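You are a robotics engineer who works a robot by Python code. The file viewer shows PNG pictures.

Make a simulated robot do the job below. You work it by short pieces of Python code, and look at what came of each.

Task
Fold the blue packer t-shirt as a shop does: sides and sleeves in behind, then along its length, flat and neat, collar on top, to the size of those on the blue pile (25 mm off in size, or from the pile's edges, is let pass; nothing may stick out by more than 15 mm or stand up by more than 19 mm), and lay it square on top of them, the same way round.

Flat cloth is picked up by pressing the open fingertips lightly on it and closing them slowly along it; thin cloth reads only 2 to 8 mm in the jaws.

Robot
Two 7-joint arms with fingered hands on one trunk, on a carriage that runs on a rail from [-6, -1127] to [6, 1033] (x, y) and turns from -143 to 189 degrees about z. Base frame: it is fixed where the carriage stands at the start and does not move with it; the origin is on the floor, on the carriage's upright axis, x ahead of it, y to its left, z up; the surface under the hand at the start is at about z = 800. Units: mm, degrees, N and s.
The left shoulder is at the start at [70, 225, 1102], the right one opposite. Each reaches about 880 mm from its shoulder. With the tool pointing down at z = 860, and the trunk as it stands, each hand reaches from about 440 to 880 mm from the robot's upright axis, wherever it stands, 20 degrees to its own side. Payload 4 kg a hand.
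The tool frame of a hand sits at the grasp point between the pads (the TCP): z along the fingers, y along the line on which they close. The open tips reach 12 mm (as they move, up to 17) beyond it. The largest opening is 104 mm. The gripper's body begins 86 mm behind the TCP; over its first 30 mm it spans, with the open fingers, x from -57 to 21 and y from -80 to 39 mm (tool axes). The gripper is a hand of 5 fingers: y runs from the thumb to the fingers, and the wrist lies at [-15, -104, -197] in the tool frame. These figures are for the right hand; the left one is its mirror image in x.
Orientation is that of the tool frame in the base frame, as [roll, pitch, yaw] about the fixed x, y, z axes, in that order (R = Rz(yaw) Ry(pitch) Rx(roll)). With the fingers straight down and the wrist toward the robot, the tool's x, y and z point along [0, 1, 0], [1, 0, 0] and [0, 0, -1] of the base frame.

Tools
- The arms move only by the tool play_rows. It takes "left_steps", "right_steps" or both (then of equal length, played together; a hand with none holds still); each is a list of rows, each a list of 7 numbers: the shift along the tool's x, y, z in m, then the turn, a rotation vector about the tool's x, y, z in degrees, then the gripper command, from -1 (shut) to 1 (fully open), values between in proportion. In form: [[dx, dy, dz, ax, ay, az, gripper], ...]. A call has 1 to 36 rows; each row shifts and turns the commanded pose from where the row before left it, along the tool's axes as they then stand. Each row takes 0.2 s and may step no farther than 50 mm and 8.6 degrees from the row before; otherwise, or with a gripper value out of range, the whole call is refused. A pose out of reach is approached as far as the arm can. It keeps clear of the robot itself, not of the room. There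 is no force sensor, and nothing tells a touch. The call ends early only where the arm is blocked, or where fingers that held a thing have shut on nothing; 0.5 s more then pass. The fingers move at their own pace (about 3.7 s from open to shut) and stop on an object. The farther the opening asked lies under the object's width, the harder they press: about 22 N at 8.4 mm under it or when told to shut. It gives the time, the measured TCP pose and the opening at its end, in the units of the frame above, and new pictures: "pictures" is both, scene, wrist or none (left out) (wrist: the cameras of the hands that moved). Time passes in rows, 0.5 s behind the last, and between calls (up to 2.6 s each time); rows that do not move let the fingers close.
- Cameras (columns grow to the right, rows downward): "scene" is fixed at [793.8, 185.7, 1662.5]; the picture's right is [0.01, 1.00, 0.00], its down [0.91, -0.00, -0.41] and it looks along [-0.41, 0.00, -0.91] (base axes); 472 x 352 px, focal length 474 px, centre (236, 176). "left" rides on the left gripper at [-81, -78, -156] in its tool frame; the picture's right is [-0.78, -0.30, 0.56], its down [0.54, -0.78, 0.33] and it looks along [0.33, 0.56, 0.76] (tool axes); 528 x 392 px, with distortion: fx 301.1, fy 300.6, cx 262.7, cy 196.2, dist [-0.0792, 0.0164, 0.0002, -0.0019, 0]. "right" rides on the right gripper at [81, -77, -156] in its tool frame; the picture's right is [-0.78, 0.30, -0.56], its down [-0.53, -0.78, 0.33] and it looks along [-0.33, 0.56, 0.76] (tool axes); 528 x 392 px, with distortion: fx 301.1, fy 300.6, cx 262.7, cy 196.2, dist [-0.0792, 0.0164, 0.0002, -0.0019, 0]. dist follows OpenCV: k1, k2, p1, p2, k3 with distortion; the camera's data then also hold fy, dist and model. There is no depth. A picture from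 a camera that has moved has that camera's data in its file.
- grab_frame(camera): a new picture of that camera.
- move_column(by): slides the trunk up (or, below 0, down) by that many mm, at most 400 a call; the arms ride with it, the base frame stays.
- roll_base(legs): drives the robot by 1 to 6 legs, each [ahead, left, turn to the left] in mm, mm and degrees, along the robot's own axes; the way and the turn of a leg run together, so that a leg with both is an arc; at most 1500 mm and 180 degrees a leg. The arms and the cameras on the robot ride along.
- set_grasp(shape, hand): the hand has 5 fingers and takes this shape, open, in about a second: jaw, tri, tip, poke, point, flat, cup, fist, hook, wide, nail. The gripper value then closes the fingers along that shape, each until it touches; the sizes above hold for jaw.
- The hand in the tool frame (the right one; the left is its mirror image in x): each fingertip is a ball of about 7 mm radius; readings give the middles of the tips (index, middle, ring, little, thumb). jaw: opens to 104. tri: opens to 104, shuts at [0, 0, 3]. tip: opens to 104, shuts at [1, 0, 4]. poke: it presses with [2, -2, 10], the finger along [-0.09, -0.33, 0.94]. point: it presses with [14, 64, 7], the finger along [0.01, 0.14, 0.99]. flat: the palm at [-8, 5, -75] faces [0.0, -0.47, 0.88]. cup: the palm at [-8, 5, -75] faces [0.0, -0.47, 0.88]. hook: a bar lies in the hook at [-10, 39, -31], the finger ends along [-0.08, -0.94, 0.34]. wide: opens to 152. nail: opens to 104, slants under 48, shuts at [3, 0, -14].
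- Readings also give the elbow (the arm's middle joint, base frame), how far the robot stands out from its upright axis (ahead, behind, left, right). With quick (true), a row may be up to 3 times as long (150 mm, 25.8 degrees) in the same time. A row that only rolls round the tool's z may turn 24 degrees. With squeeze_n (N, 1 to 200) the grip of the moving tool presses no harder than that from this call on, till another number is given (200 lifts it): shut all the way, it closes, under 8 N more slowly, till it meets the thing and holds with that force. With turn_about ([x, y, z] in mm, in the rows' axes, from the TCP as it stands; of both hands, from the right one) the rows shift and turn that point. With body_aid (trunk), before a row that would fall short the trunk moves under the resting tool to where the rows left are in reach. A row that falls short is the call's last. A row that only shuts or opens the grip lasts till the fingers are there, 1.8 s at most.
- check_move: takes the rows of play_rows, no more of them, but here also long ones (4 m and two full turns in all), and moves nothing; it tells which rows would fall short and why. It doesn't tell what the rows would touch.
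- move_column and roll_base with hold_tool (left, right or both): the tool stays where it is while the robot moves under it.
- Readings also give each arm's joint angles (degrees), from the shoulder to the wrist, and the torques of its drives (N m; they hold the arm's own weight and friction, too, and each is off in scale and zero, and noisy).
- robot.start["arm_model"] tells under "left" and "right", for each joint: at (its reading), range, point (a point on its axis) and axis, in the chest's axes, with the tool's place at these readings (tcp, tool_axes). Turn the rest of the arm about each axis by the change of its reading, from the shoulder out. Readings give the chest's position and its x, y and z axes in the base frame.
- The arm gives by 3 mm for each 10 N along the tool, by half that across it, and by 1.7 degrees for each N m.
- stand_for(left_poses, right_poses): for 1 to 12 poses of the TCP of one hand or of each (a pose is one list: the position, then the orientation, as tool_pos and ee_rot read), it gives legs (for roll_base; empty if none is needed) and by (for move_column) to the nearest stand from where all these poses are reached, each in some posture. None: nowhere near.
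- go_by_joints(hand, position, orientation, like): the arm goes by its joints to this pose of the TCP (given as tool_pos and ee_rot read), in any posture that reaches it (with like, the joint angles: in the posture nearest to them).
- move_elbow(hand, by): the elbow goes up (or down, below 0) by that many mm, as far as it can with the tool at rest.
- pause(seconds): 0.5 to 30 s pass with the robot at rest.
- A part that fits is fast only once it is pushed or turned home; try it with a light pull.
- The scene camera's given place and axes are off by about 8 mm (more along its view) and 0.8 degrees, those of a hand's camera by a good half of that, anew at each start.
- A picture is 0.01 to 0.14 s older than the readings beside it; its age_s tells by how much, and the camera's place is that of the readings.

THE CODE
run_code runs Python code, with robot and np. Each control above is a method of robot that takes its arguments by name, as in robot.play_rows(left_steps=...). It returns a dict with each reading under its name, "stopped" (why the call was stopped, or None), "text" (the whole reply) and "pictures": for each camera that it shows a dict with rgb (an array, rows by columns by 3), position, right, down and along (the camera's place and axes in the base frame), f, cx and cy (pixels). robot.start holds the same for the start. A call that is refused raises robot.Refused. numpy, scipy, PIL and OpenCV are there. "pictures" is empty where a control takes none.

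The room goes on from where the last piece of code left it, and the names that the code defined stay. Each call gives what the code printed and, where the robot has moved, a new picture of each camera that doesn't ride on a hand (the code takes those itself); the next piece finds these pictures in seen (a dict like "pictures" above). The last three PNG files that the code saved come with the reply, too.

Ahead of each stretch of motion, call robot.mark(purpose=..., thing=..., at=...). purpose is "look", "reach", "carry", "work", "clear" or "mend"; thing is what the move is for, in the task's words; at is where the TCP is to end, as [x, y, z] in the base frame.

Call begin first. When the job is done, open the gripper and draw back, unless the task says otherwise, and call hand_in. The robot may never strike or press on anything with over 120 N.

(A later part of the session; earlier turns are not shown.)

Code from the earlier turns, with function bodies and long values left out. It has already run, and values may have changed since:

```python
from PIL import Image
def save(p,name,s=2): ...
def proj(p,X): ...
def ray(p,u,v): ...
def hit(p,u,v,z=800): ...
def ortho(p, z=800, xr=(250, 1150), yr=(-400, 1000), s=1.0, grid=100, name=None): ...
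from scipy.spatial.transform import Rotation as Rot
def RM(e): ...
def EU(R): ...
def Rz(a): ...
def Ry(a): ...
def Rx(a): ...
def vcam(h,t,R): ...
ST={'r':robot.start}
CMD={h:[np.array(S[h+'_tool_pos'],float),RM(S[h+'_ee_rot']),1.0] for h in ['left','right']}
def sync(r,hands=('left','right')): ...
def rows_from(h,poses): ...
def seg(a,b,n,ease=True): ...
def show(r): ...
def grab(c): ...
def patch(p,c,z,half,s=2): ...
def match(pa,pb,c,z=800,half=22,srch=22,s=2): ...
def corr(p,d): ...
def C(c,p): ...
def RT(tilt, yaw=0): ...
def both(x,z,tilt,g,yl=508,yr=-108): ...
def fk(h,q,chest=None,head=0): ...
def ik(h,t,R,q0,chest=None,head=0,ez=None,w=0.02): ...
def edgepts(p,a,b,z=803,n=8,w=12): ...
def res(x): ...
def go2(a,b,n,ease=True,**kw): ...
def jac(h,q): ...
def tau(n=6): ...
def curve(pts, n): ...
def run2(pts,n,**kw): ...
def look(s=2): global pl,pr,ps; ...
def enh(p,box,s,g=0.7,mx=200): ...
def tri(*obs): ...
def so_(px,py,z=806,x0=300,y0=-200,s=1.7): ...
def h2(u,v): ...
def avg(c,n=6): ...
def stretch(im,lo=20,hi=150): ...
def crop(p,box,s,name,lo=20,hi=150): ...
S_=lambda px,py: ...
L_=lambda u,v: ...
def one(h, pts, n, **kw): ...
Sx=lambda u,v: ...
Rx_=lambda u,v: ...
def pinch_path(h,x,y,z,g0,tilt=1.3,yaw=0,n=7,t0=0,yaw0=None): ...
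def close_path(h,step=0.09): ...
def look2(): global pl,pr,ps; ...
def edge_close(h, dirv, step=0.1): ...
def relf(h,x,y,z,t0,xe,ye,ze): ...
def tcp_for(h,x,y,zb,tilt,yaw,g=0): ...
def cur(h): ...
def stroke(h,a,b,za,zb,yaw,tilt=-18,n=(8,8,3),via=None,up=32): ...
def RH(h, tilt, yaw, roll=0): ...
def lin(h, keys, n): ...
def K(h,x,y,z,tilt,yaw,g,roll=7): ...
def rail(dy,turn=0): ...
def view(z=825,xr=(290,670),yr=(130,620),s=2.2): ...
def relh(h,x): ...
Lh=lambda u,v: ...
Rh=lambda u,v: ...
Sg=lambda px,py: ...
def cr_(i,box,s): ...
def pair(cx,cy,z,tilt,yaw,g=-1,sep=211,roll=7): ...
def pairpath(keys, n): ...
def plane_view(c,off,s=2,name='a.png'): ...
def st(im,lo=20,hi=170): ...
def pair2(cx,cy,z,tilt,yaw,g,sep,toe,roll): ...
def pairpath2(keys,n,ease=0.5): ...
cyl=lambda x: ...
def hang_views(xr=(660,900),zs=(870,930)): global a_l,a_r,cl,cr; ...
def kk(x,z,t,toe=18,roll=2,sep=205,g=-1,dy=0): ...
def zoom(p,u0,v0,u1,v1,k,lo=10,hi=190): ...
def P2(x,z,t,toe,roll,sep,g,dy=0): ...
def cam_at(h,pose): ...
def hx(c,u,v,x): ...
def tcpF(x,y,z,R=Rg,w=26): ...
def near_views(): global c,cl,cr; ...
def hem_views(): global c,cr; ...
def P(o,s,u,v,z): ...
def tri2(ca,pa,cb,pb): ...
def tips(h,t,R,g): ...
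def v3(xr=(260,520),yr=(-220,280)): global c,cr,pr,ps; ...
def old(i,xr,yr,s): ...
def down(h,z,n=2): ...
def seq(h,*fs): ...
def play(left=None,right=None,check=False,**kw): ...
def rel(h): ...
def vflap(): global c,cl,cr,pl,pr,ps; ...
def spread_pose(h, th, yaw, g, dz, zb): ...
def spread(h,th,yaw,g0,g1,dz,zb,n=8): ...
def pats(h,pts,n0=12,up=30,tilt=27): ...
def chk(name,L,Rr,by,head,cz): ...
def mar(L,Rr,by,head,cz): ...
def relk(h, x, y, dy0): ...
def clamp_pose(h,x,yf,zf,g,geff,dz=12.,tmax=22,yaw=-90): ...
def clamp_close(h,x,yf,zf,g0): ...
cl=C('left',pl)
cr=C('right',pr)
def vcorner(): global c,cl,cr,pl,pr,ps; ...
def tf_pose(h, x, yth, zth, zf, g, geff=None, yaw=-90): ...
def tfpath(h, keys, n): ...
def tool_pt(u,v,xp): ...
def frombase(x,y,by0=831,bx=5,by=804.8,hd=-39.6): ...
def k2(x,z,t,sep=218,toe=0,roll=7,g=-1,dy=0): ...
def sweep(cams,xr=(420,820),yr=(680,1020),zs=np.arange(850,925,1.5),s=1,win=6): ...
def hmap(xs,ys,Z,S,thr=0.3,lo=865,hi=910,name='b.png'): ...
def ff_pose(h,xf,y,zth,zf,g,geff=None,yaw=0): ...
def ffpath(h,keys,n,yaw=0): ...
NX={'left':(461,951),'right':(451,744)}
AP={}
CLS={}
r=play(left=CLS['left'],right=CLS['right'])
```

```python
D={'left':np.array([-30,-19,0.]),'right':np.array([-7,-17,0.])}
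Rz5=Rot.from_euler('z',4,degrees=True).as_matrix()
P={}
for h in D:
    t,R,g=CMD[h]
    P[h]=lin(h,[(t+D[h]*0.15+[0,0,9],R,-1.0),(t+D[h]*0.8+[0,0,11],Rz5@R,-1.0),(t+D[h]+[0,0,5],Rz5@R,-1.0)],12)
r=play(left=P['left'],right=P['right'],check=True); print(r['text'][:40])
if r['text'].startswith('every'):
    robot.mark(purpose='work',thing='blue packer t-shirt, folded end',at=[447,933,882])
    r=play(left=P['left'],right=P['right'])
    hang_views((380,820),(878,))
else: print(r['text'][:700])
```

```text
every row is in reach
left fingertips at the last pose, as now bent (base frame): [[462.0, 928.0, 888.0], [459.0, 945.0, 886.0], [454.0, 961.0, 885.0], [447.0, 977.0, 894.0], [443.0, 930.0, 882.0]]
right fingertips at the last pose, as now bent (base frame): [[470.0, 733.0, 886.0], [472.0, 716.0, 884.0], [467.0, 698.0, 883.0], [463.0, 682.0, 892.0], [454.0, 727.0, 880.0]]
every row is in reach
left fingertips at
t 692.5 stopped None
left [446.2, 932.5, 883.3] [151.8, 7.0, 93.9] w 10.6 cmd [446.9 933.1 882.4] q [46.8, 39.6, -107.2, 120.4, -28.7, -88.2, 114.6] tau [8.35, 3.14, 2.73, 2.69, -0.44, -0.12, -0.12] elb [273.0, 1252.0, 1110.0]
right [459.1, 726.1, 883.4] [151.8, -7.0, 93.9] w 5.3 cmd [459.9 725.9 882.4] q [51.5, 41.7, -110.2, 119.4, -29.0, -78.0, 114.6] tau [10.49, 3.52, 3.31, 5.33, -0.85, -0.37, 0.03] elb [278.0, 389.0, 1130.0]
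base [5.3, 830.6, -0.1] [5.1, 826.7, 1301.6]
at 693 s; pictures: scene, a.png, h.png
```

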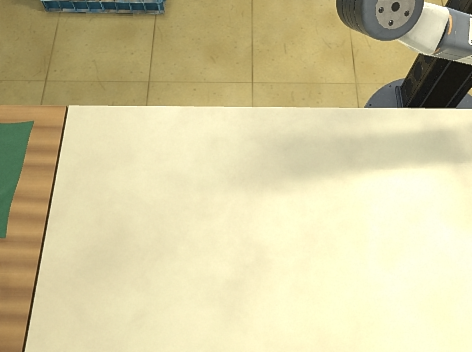

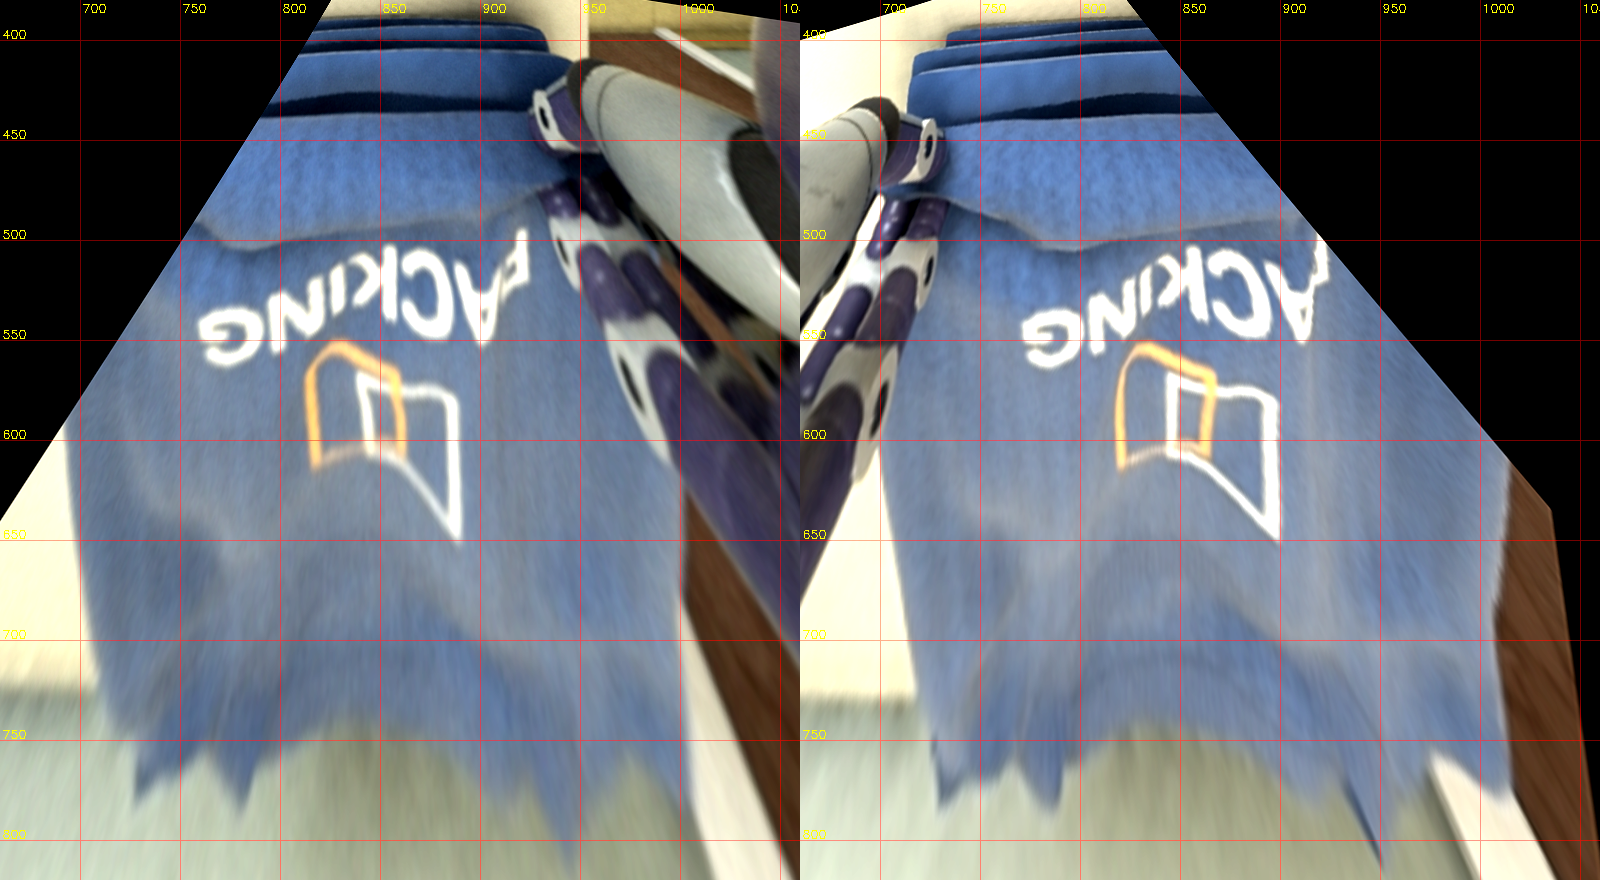

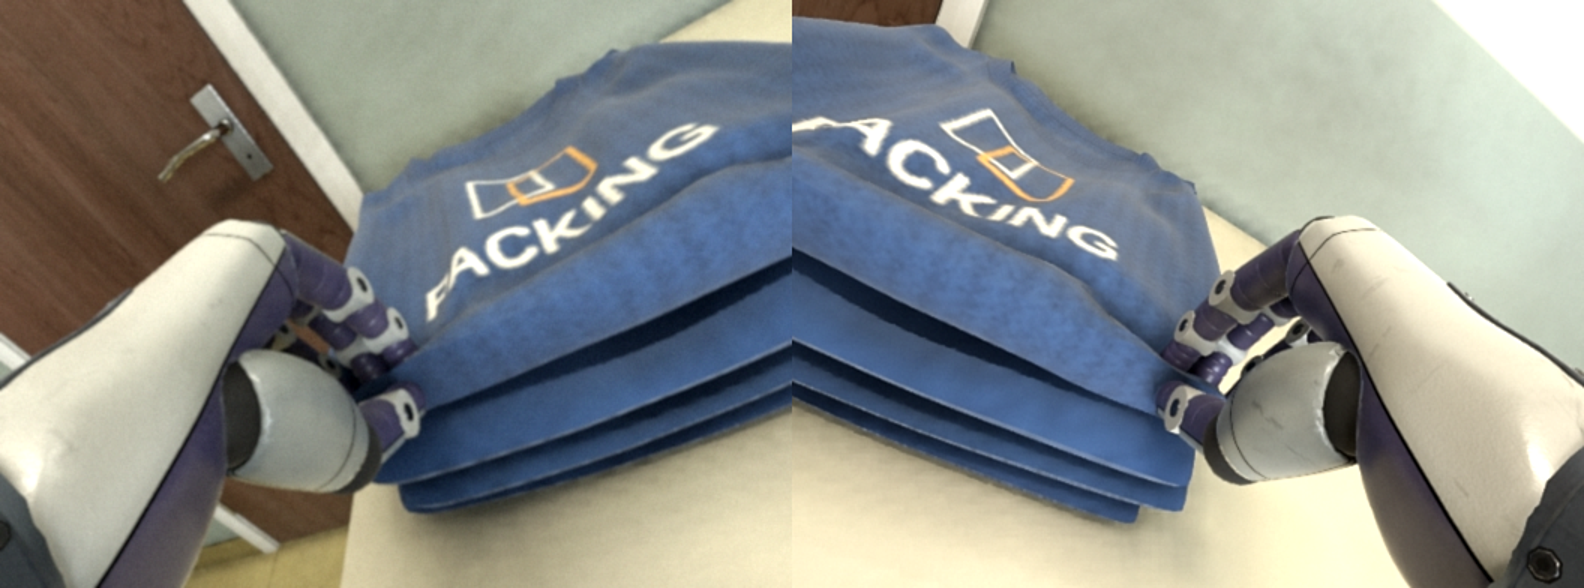

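```python
P={}
FX={'left':(449,933.5),'right':(466,727)}
for h in FX:
    xf,y=FX[h]
    k0=[xf,y,869,878.5,-0.85]
    a=ff_pose(h,*k0,yaw=4); a=(a[0],a[1],-1.0)
    print(h,np.round(CMD[h][0],1),np.round(a[0],1),np.round(tips(h,CMD[h][0],CMD[h][1],-0.85)[[0,4]]))
    P[h]=lin(h,[a],3)+ffpath(h,[k0,[xf,y,868,877.5,-0.6],[xf,y,867,877,-0.35]],8,yaw=4)
    t,R,g=P[h][-1]
    print(np.round(tips(h,t,R,g)[[0,1,4]]))
r=play(left=P['left'],right=P['right'],check=True); print(r['text'][:40])
if r['text'].startswith('every'):
    r=play(left=P['left'],right=P['right'])
    hang_views((380,680),(878,))
else: print(r['text'][:700])
```

```text
left [446.9 933.1 882.4] [438.  933.7 876.9] [[459. 928. 885.]
 [438. 932. 874.]]
[[450. 929. 878.]
 [448. 946. 875.]
 [402. 930. 867.]]
right [459.9 725.9 882.4] [455.1 725.3 876.9] [[471. 732. 885.]
 [451. 726. 874.]]
[[466. 732. 878.]
 [467. 715. 875.]
 [418. 724. 867.]]
every row is in reach
left fingertips at the last pose, as now bent (base frame): [[440.0, 927.0, 876.0], [438.0, 943.0, 874.0], [433.0, 960.0, 874.0], [428.0, 977.0, 885.0], [421.0, 930.0, 876.0]]
right fingertips at the last pose, as now bent (base frame): [[453.0, 732.0, 875.0], [454.0, 715.0, 873.0], [449.0, 697.0, 874.0], [449.0, 681.0, 884.0], [436.0, 726.0, 874.0]]
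every row is in reach
left fingertips at
t 695.6 stopped None
left [424.6, 932.0, 876.1] [166.8, 6.7, 93.9] w 35.2 cmd [425.1 932.8 875.3] q [50.5, 42.2, -104.4, 124.8, -9.9, -82.6, 109.7] tau [8.48, 4.63, 2.61, 2.58, -0.07, -0.07, -0.17] elb [278.0, 1265.0, 1129.0]
right [441.8, 724.7, 876.3] [166.9, -7.1, 93.8] w 34.7 cmd [442.2 724.3 875.3] q [56.9, 43.7, -108.6, 122.8, -8.2, -71.6, 108.0] tau [10.11, 2.22, 3.44, 4.82, -0.67, -0.16, -0.07] elb [287.0, 379.0, 1155.0]
base [5.3, 830.6, -0.1] [5.2, 826.6, 1301.6]
at 698 s; pictures: scene, a.png, h.png
```

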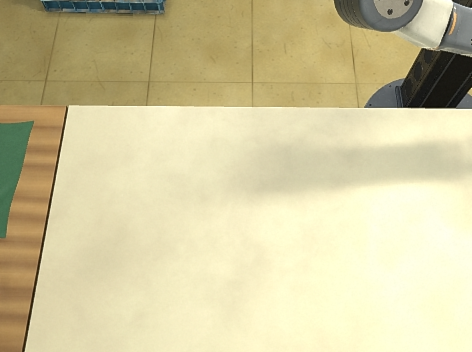

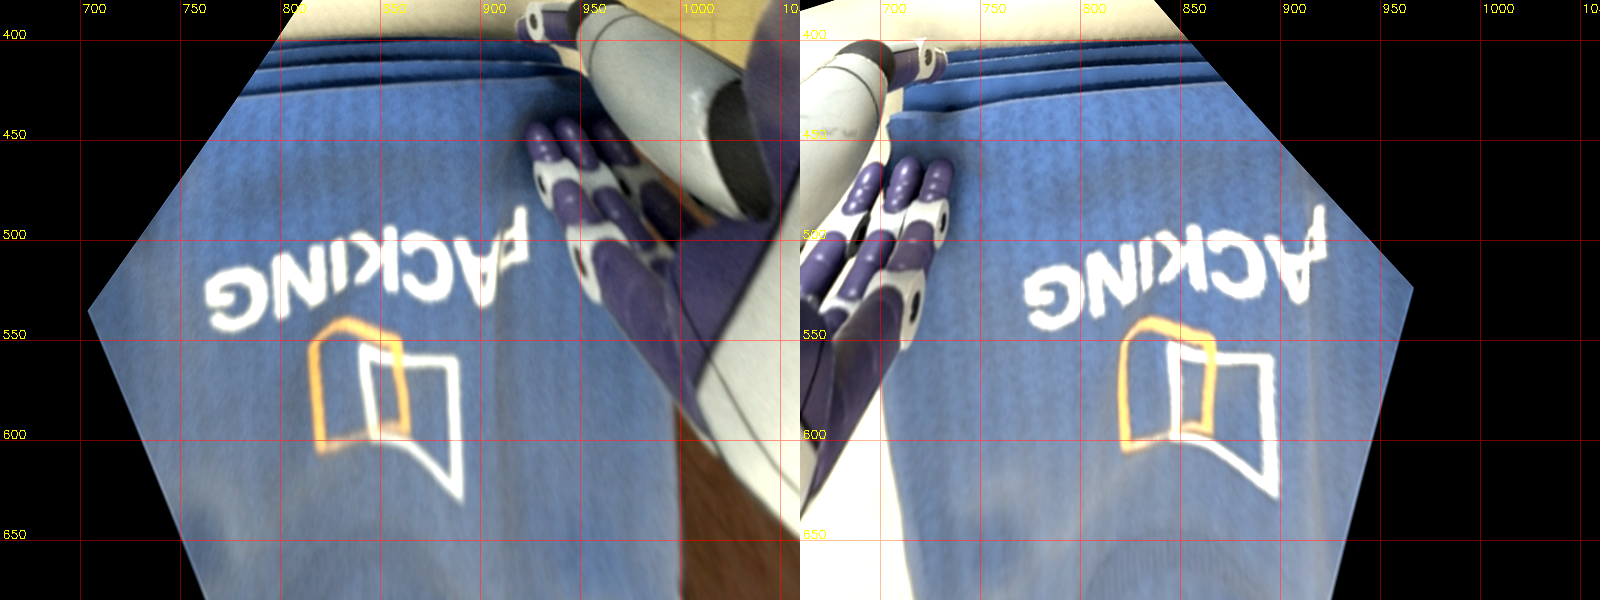

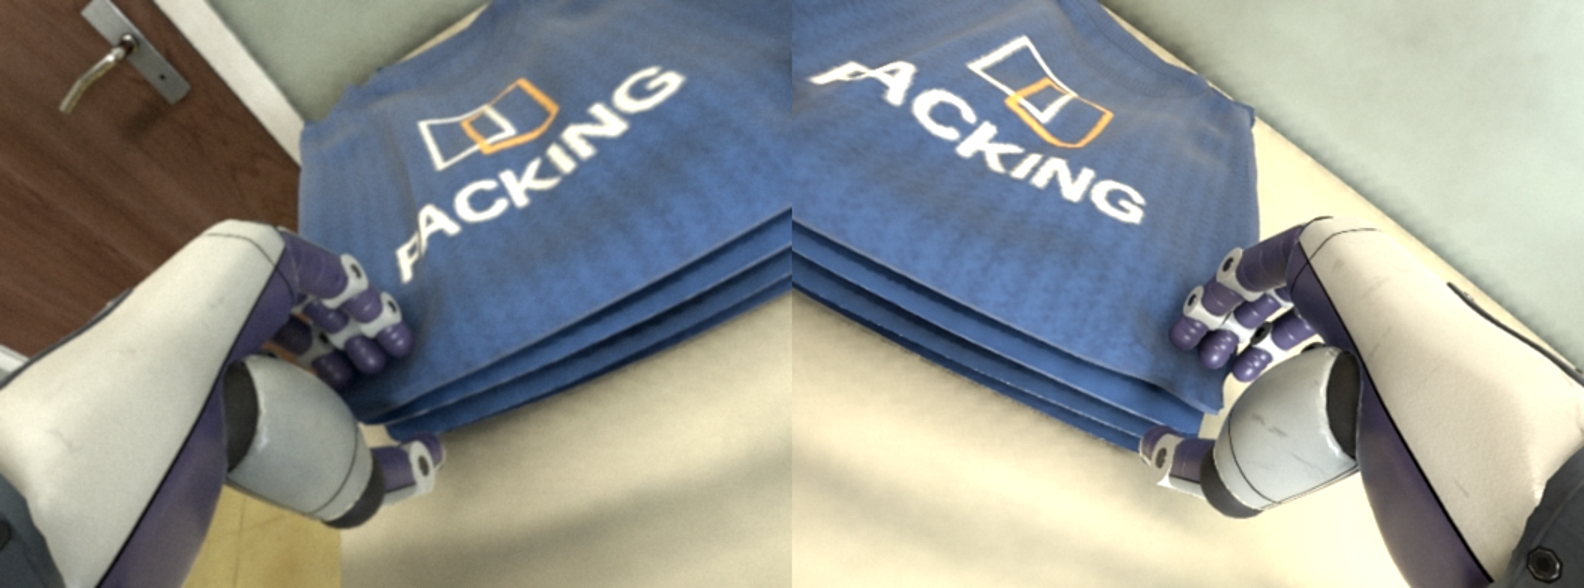

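```python
P={}
for h in FX:
    t,R,g=CMD[h]
    P[h]=[(t+[0,0,-d],R,g) for d in (2.5,5,7,7,7)]
robot.mark(purpose='work',thing='blue packer t-shirt, folded end',at=[425,933,868])
r=play(left=P['left'],right=P['right'])
robot.mark(purpose='clear',thing='blue packer t-shirt',at=[497,1002,1020])
Lp,Rp=pair2(*k2(505,1020,-18,g=-0.2,sep=320))
P={}
for h,e in (('left',Lp),('right',Rp)):
    t,R,g=CMD[h]; P[h]=lin(h,[(t+[2,0,45],R,g),e],14)
r=play(left=P['left'],right=P['right'])
hang_views((380,830),(878,))
cl_b,cr_b=cl,cr
```

```text
t 699.0 stopped None
left [425.1, 931.7, 873.9] [166.2, 6.6, 93.9] w 34.0 cmd [425.1 932.8 868.3] q [50.0, 42.0, -104.4, 124.2, -10.9, -82.4, 109.9] tau [6.16, 3.9, 1.38, 1.56, 0.58, 0.35, -0.14] elb [277.0, 1264.0, 1127.0]
right [442.0, 725.1, 872.7] [166.4, -7.1, 93.9] w 34.5 cmd [442.2 724.3 868.3] q [56.2, 43.4, -108.6, 121.9, -9.3, -71.3, 108.3] tau [8.21, 2.83, 2.29, 4.38, 0.07, 0.01, -0.01] elb [286.0, 381.0, 1152.0]
base [5.3, 830.6, -0.1] [3.7, 826.6, 1301.6]
t 702.4 stopped None
left [497.1, 1001.4, 1021.4] [-162.3, 6.9, 92.7] w 40.7 cmd [ 497.5 1002.1 1020. ] q [76.6, 53.8, -85.3, 115.7, 65.1, -73.9, 68.2] tau [12.65, 2.1, 5.14, 0.18, -0.07, 0.23, -0.18] elb [288.0, 1313.0, 1253.0]
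right [511.5, 683.4, 1021.5] [-161.9, -7.1, 92.6] w 40.7 cmd [ 512.5  682.5 1020. ] q [85.4, 47.3, -95.6, 110.7, 69.8, -68.0, 65.9] tau [15.24, 0.13, 6.75, 1.21, -0.39, 0.31, 0.04] elb [317.0, 364.0, 1280.0]
base [5.3, 830.6, -0.1] [5.0, 826.8, 1301.8]
at 702 s; pictures: scene, a.png, h.png
```

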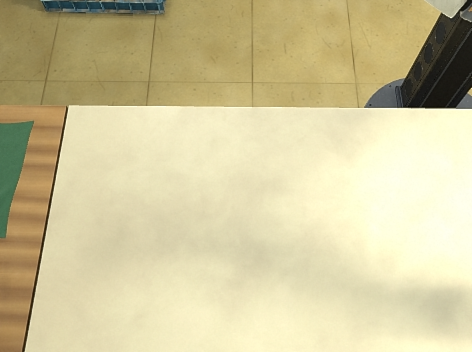

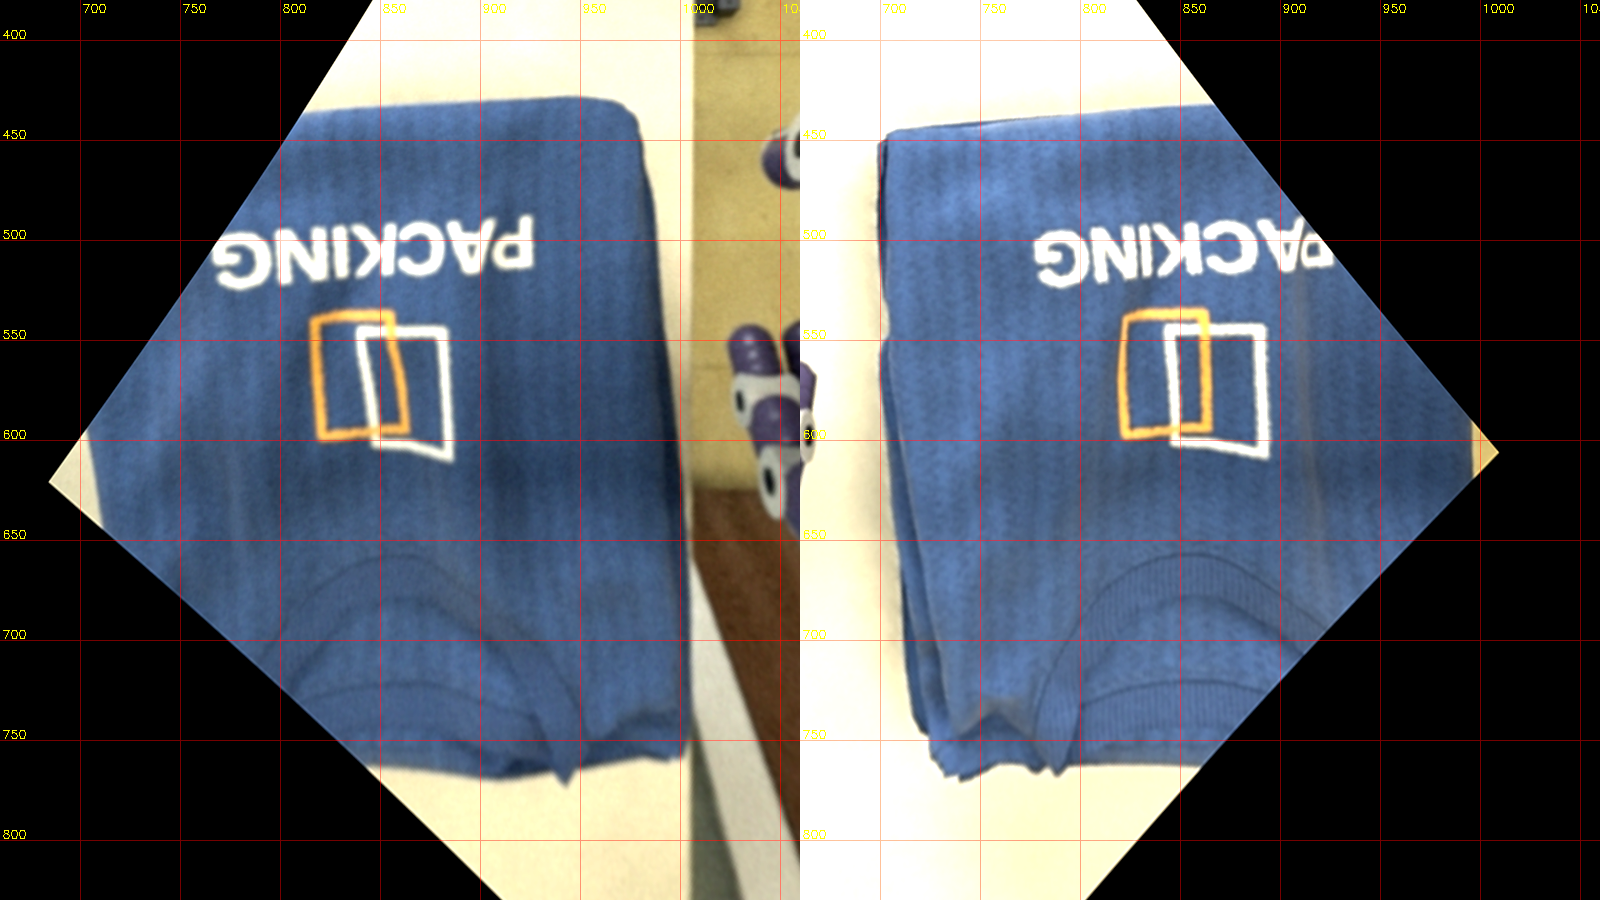

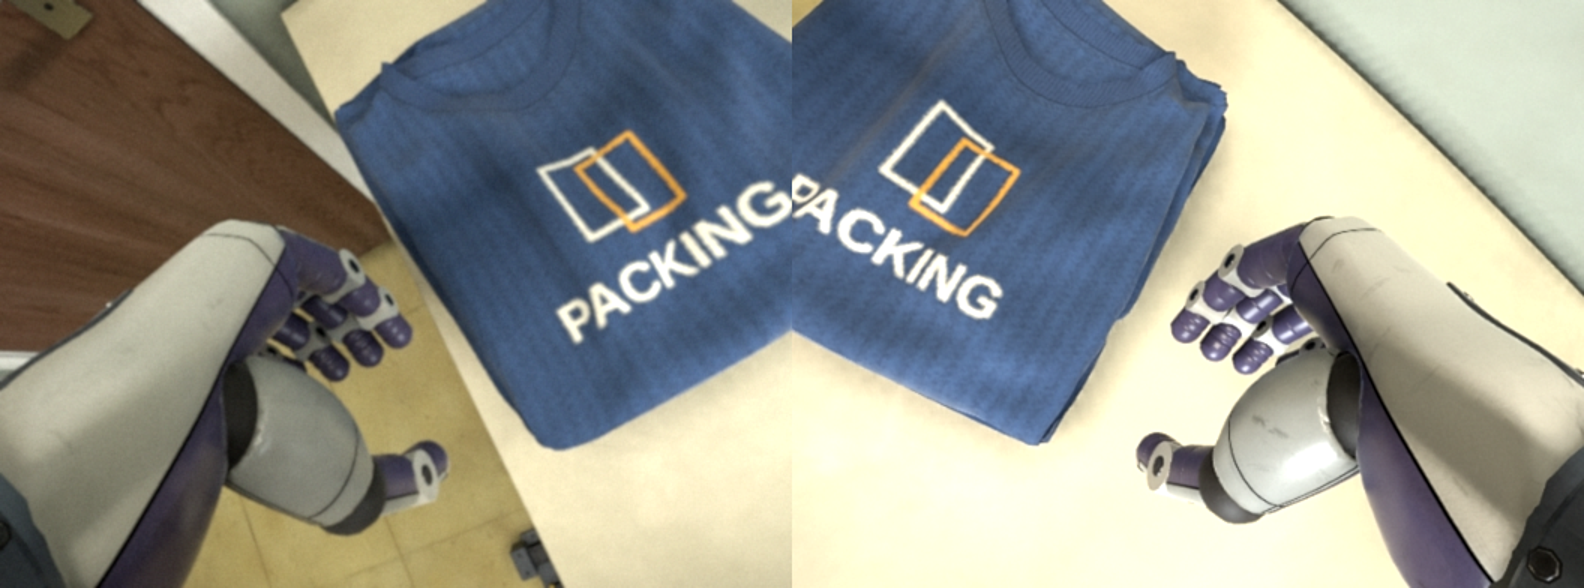

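```python
robot.mark(purpose='reach',thing='blue packer t-shirt, shoulders',at=[725,985,960])
keys=[k2(505,1020,-18,g=-0.2,sep=320),k2(640,1005,-16,g=-0.2,sep=280,dy=4),k2(730,960,-14,g=-0.2,sep=250,dy=8)]
L,Rr=pairpath2(keys,12,ease=0.7)
r=play(left=L,right=Rr)
pl=avg('left',5); pr=avg('right',5); cl=C('left',pl); cr=C('right',pr); cl_a,cr_a=cl,cr
Image.fromarray(np.vstack([st(ortho(cc,880,(660,800),(690,1030),4,25),10,170) for cc in (cl,cr)])).save('a.png')
Image.fromarray(np.hstack([st(pl['rgb'],10,200),st(pr['rgb'],10,200)])).resize((1584,588),Image.BICUBIC).save('h.png')
xs,ys,Z,S=sweep([cl_a,cr_a,cl_b,cr_b]); hmap(xs,ys,Z,S,0.25)
print(np.round(cl['position']),np.round(cr['position']))
```

```text
t 705.4 stopped None
left [722.7, 984.3, 961.0] [-165.8, 7.2, 92.9] w 40.7 cmd [724.1 985.7 960. ] q [75.2, 23.7, -83.5, 54.3, 70.7, -59.8, 37.7] tau [18.78, 2.22, 3.96, 0.46, -0.08, 0.59, -0.08] elb [386.0, 1169.0, 1220.0]
right [734.8, 736.3, 961.1] [-165.8, -6.9, 93.0] w 40.7 cmd [735.9 736.  960. ] q [79.1, 12.1, -91.9, 42.7, 80.0, -56.2, 31.6] tau [22.11, 0.56, 3.57, 1.42, -0.2, 0.63, 0.1] elb [404.0, 548.0, 1235.0]
base [5.3, 830.6, -0.1] [5.0, 826.5, 1299.4]
[ 692.  922. 1139.] [ 698.  794. 1140.]
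at 705 s; pictures: scene, a.png, h.png, b.png
```

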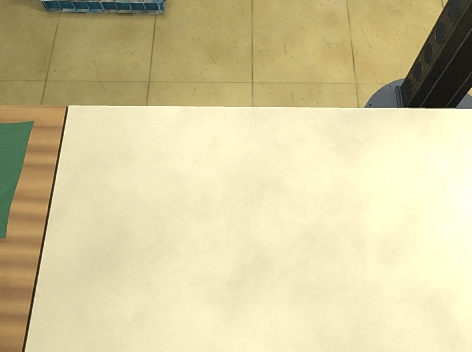

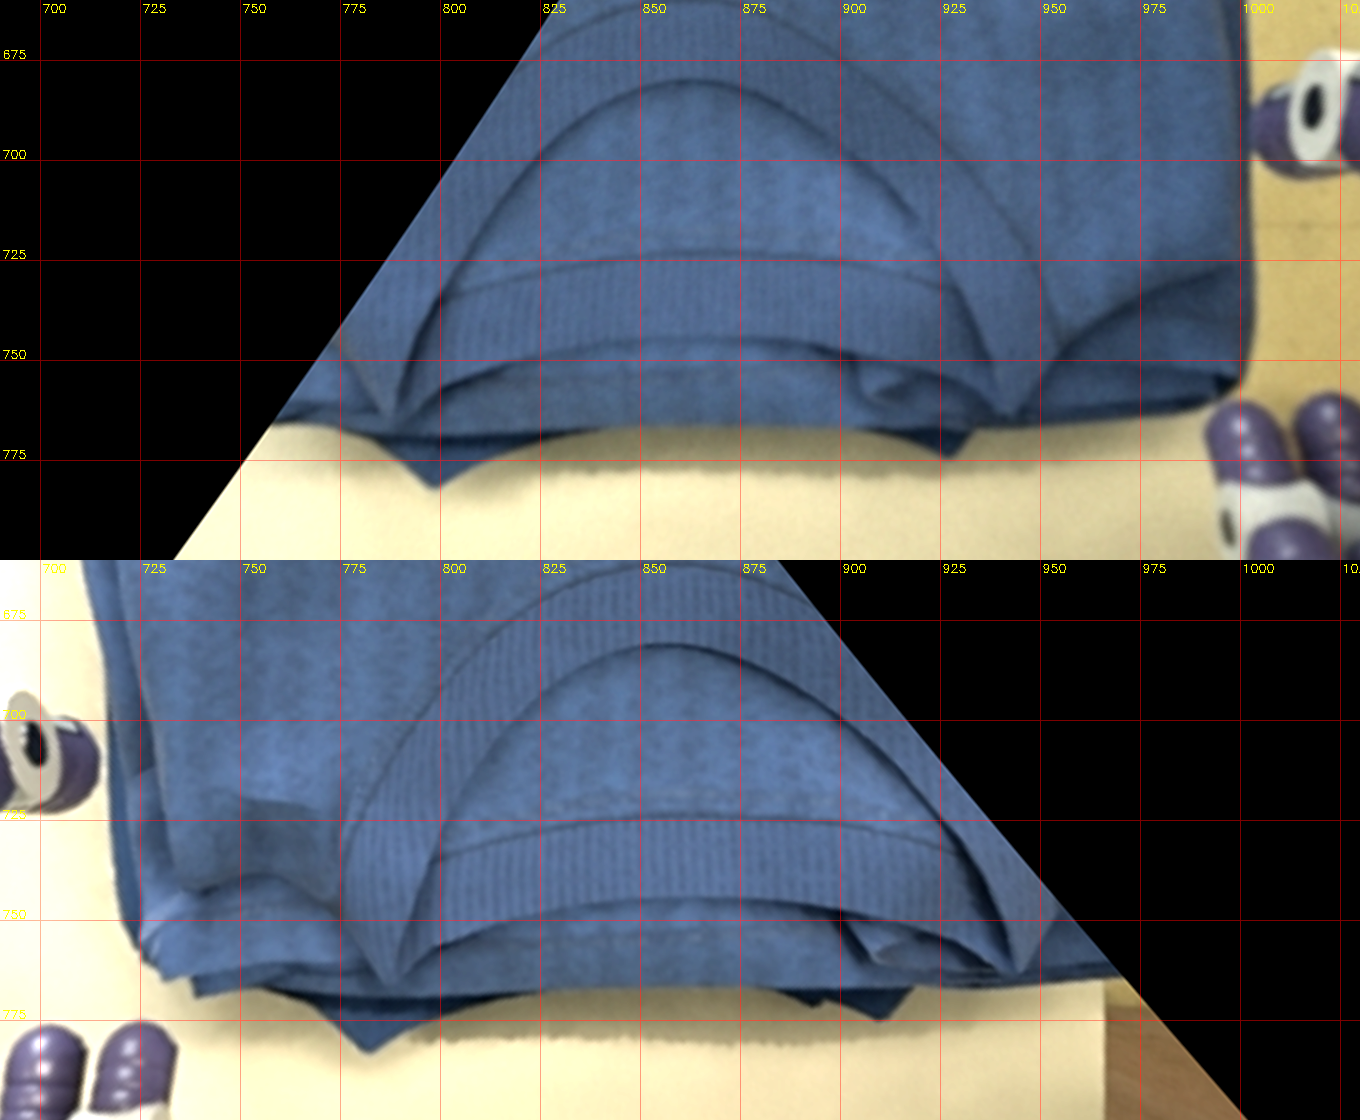

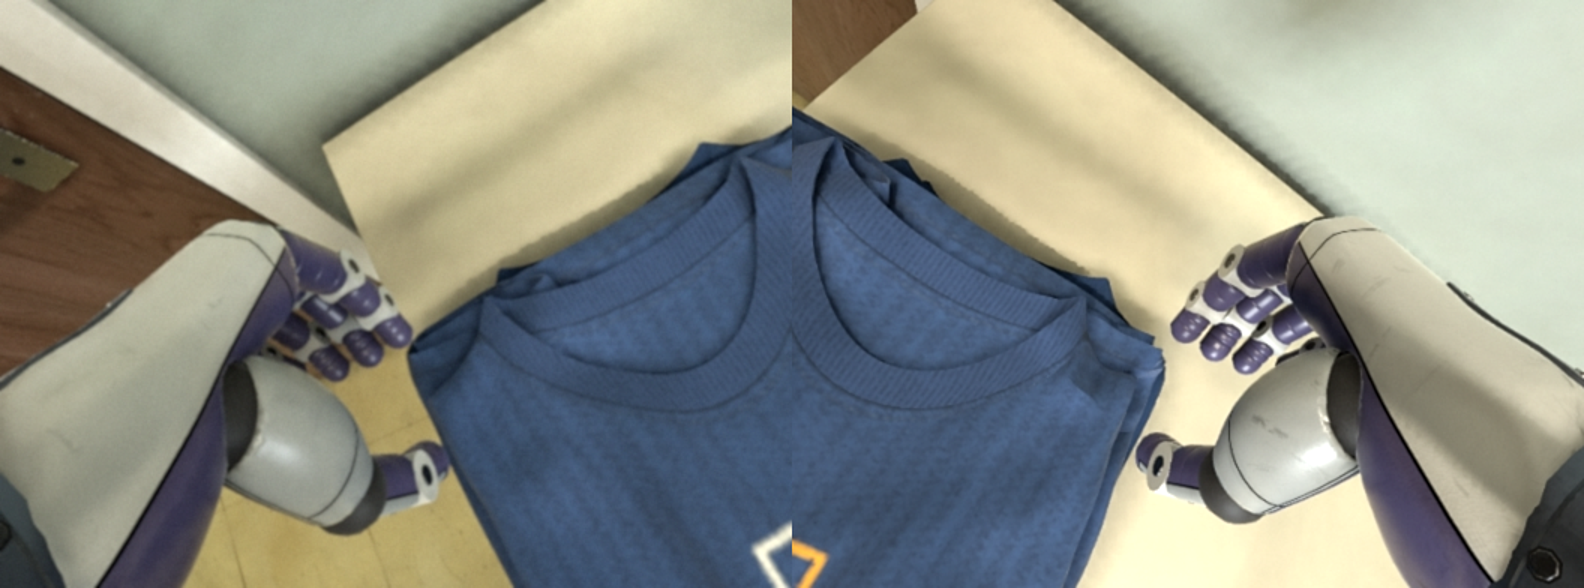

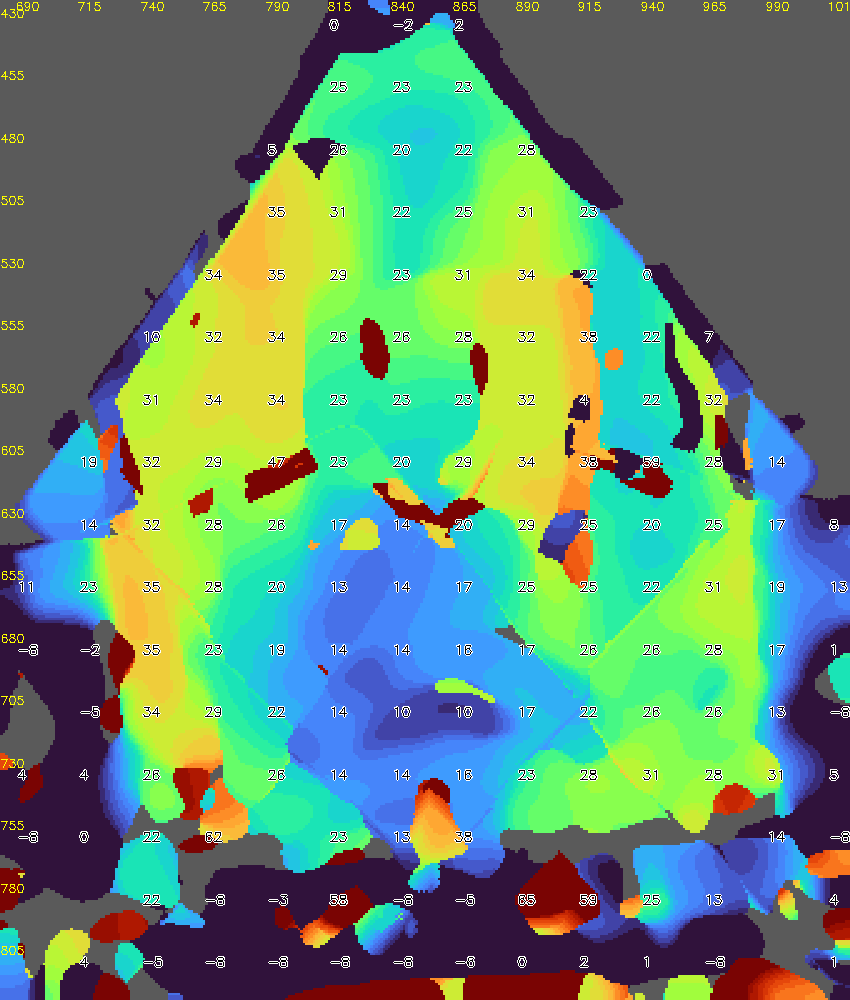

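```python
SX={'left':(736,970),'right':(739,757)}
AP={};CLS={}
for h in SX:
    xe,y=SX[h]
    k0=[xe+17,y,893,901,-0.48]
    AP[h]=lin(h,[ff_pose(h,*k0,yaw=2)],8)
    CLS[h]=ffpath(h,[k0,[xe+16,y,878.5,886,-0.5],[xe+12,y,878.5,884.5,-0.72],[xe+9,y,879,883.5,-0.88]],12,yaw=2)
    t,R,g=CLS[h][-1]; CLS[h]+=[(t+np.array([0.3*i,0,0.5*i]),R,-1.0) for i in range(1,4)]
    for t,R,g in CLS[h][::2]: print(h,np.round(t,1),round(g,2),np.round(tips(h,t,R,g)[[0,1,2,4]],0).tolist())
r=play(left=AP['left']+CLS['left'],right=AP['right']+CLS['right'],check=True); print(r['text'][:40])
def cview(z=880,xr=(660,800)):
    global pl,pr,cl,cr
    pl=avg('left',4); pr=avg('right',4); cl=C('left',pl); cr=C('right',pr)
    Image.fromarray(np.vstack([st(ortho(cc,z,xr,(690,1030),4,25),10,170) for cc in (cl,cr)])).save('a.png')
    Image.fromarray(np.hstack([st(pl['rgb'],10,200),st(pr['rgb'],10,200)])).resize((1584,588),Image.BICUBIC).save('h.png')
    print(np.round(cl['position']),np.round(cr['position']))
if r['text'].startswith('every'):
    robot.mark(purpose='reach',thing='blue packer t-shirt, shoulders',at=[735,971,884])
    r=play(left=AP['left']+CLS['left'],right=AP['right']+CLS['right'])
    cview(874)
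else: print(r['text'][:700])
```

```text
left [732.3 970.2 896. ] -0.48 [[753.0, 965.0, 898.0], [753.0, 982.0, 895.0], [752.0, 998.0, 897.0], [712.0, 969.0, 889.0]]
left [732.1 970.2 888.9] -0.49 [[753.0, 965.0, 890.0], [752.0, 982.0, 888.0], [752.0, 998.0, 890.0], [712.0, 969.0, 882.0]]
left [731.8 970.2 885.6] -0.53 [[752.0, 965.0, 887.0], [751.0, 982.0, 884.0], [751.0, 998.0, 886.0], [713.0, 969.0, 879.0]]
left [732.3 970.2 885.1] -0.65 [[749.0, 965.0, 885.0], [748.0, 982.0, 883.0], [748.0, 998.0, 885.0], [716.0, 969.0, 879.0]]
left [733.4 970.3 884.8] -0.77 [[747.0, 965.0, 885.0], [747.0, 982.0, 883.0], [746.0, 998.0, 885.0], [721.0, 969.0, 879.0]]
left [734.1 970.3 884.6] -0.88 [[745.0, 965.0, 884.0], [745.0, 981.0, 882.0], [744.0, 998.0, 884.0], [724.0, 969.0, 879.0]]
left [734.8 970.3 885. ] -1.0 [[743.0, 964.0, 884.0], [742.0, 981.0, 882.0], [742.0, 998.0, 884.0], [728.0, 970.0, 880.0]]
left [735.4 970.3 886. ] -1.0 [[743.0, 964.0, 885.0], [743.0, 981.0, 883.0], [742.0, 998.0, 885.0], [728.0, 970.0, 881.0]]
right [735.4 755.4 896. ] -0.48 [[756.0, 762.0, 898.0], [757.0, 745.0, 895.0], [757.0, 728.0, 897.0], [715.0, 756.0, 889.0]]
right [735.2 755.4 888.9] -0.49 [[756.0, 762.0, 890.0], [756.0, 745.0, 888.0], [757.0, 728.0, 890.0], [715.0, 756.0, 882.0]]
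right [734.9 755.4 885.6] -0.53 [[754.0, 762.0, 887.0], [755.0, 745.0, 884.0], [756.0, 729.0, 886.0], [716.0, 756.0, 879.0]]
right [735.4 755.6 885.1] -0.65 [[752.0, 762.0, 885.0], [752.0, 745.0, 883.0], [753.0, 729.0, 885.0], [719.0, 756.0, 879.0]]
right [736.5 755.7 884.8] -0.77 [[750.0, 762.0, 885.0], [750.0, 745.0, 883.0], [751.0, 729.0, 885.0], [724.0, 756.0, 879.0]]
right [737.2 755.9 884.6] -0.88 [[748.0, 762.0, 884.0], [748.0, 746.0, 882.0], [749.0, 729.0, 884.0], [727.0, 756.0, 879.0]]
right [737.8 756.  885. ] -1.0 [[745.0, 762.0, 884.0], [746.0, 746.0, 882.0], [746.0, 729.0, 884.0], [731.0, 756.0, 880.0]]
right [738.4 756.  886. ] -1.0 [[746.0, 762.0, 885.0], [747.0, 746.0, 883.0], [747.0, 729.0, 885.0], [732.0, 756.0, 881.0]]
every row is in reach
left fingertips at the last pose, as now bent (base frame): [[763.0, 965.0, 891.0], [762.0, 982.0, 889.0], [761.0, 999.0, 891.0], [759.0, 1015.0, 901.0], [709.0, 967.0, 877.0]]
right fingertips at the last pose, as now bent (base frame): [[765.0, 763.0, 891.0], [766.0, 746.0, 889.0], [766.0, 729.0, 891.0], [765.0, 712.0, 901.0], [711.0, 757.0, 877.0]]
every row is in reach
left fingertips at
t 711.9 stopped stopped in row 21 (left hand): the held thing left the tool; the commanded pose is now the measured one
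left [733.6, 969.3, 885.4] [165.1, 7.1, 92.1] w 0.0 cmd [735.4 970.3 886. ] q [61.5, 27.9, -87.0, 68.4, 17.1, -39.6, 81.5] tau [16.48, 2.49, 4.5, 0.82, -0.33, 0.31, -0.12] elb [349.0, 1192.0, 1155.0]
right [736.9, 756.4, 886.0] [165.2, -7.0, 91.8] w 0.0 cmd [738.4 756.  886. ] q [67.8, 18.5, -98.3, 62.9, 20.1, -38.1, 87.5] tau [19.38, 0.02, 5.57, 1.97, -0.52, 0.22, 0.04] elb [377.0, 511.0, 1175.0]
base [5.3, 830.6, -0.1] [5.1, 826.6, 1302.1]
Traceback (most recent call last):
  File "code228", line 19, in <module>
    r=play(left=AP['left']+CLS['left'],right=AP['right']+CLS['right'])
  File "code160", line 5, in play
    sync(r); raise RuntimeError('stopped: '+str(r['stopped']))
             ^^^^^^^^^^^^^^^^^^^^^^^^^^^^^^^^^^^^^^^^^^^^^^^^^
RuntimeError: stopped: stopped in row 21 (left hand): the held thing left the tool; the commanded pose is now the measured one
at 712 s; pictures: scene
```

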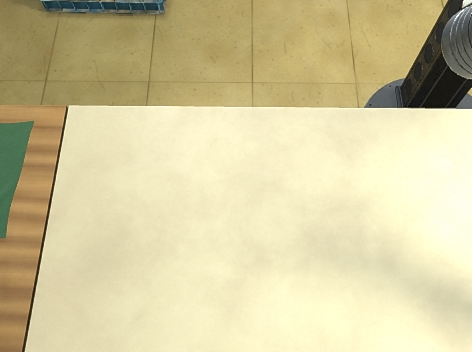

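```python
cview(874)
Image.fromarray(np.hstack([st(pl['rgb'],10,170)[150:330,200:440],st(pr['rgb'],10,170)[150:330,100:340]])).resize((1600,600),Image.BICUBIC).save('b.png')
print(CMD['left'][2],CMD['right'][2],ST['r']['left_fingertips'],ST['r']['right_fingertips'])
```

```text
[ 625.  900. 1026.] [ 622.  817. 1028.]
-1.0 -1.0 [[-6.4, 6.1, 4.8], [10.3, 1.0, 3.7], [27.4, -0.8, -0.3], [42.7, 1.9, -12.3], [0.6, 0.0, 1.5]] [[8.0, 3.8, 5.1], [-9.7, 1.7, 4.3], [-28.5, -0.5, 1.7], [-41.8, 2.0, -12.5], [-0.9, -1.3, 2.9]]
at 719 s; pictures: a.png, h.png, b.png
```

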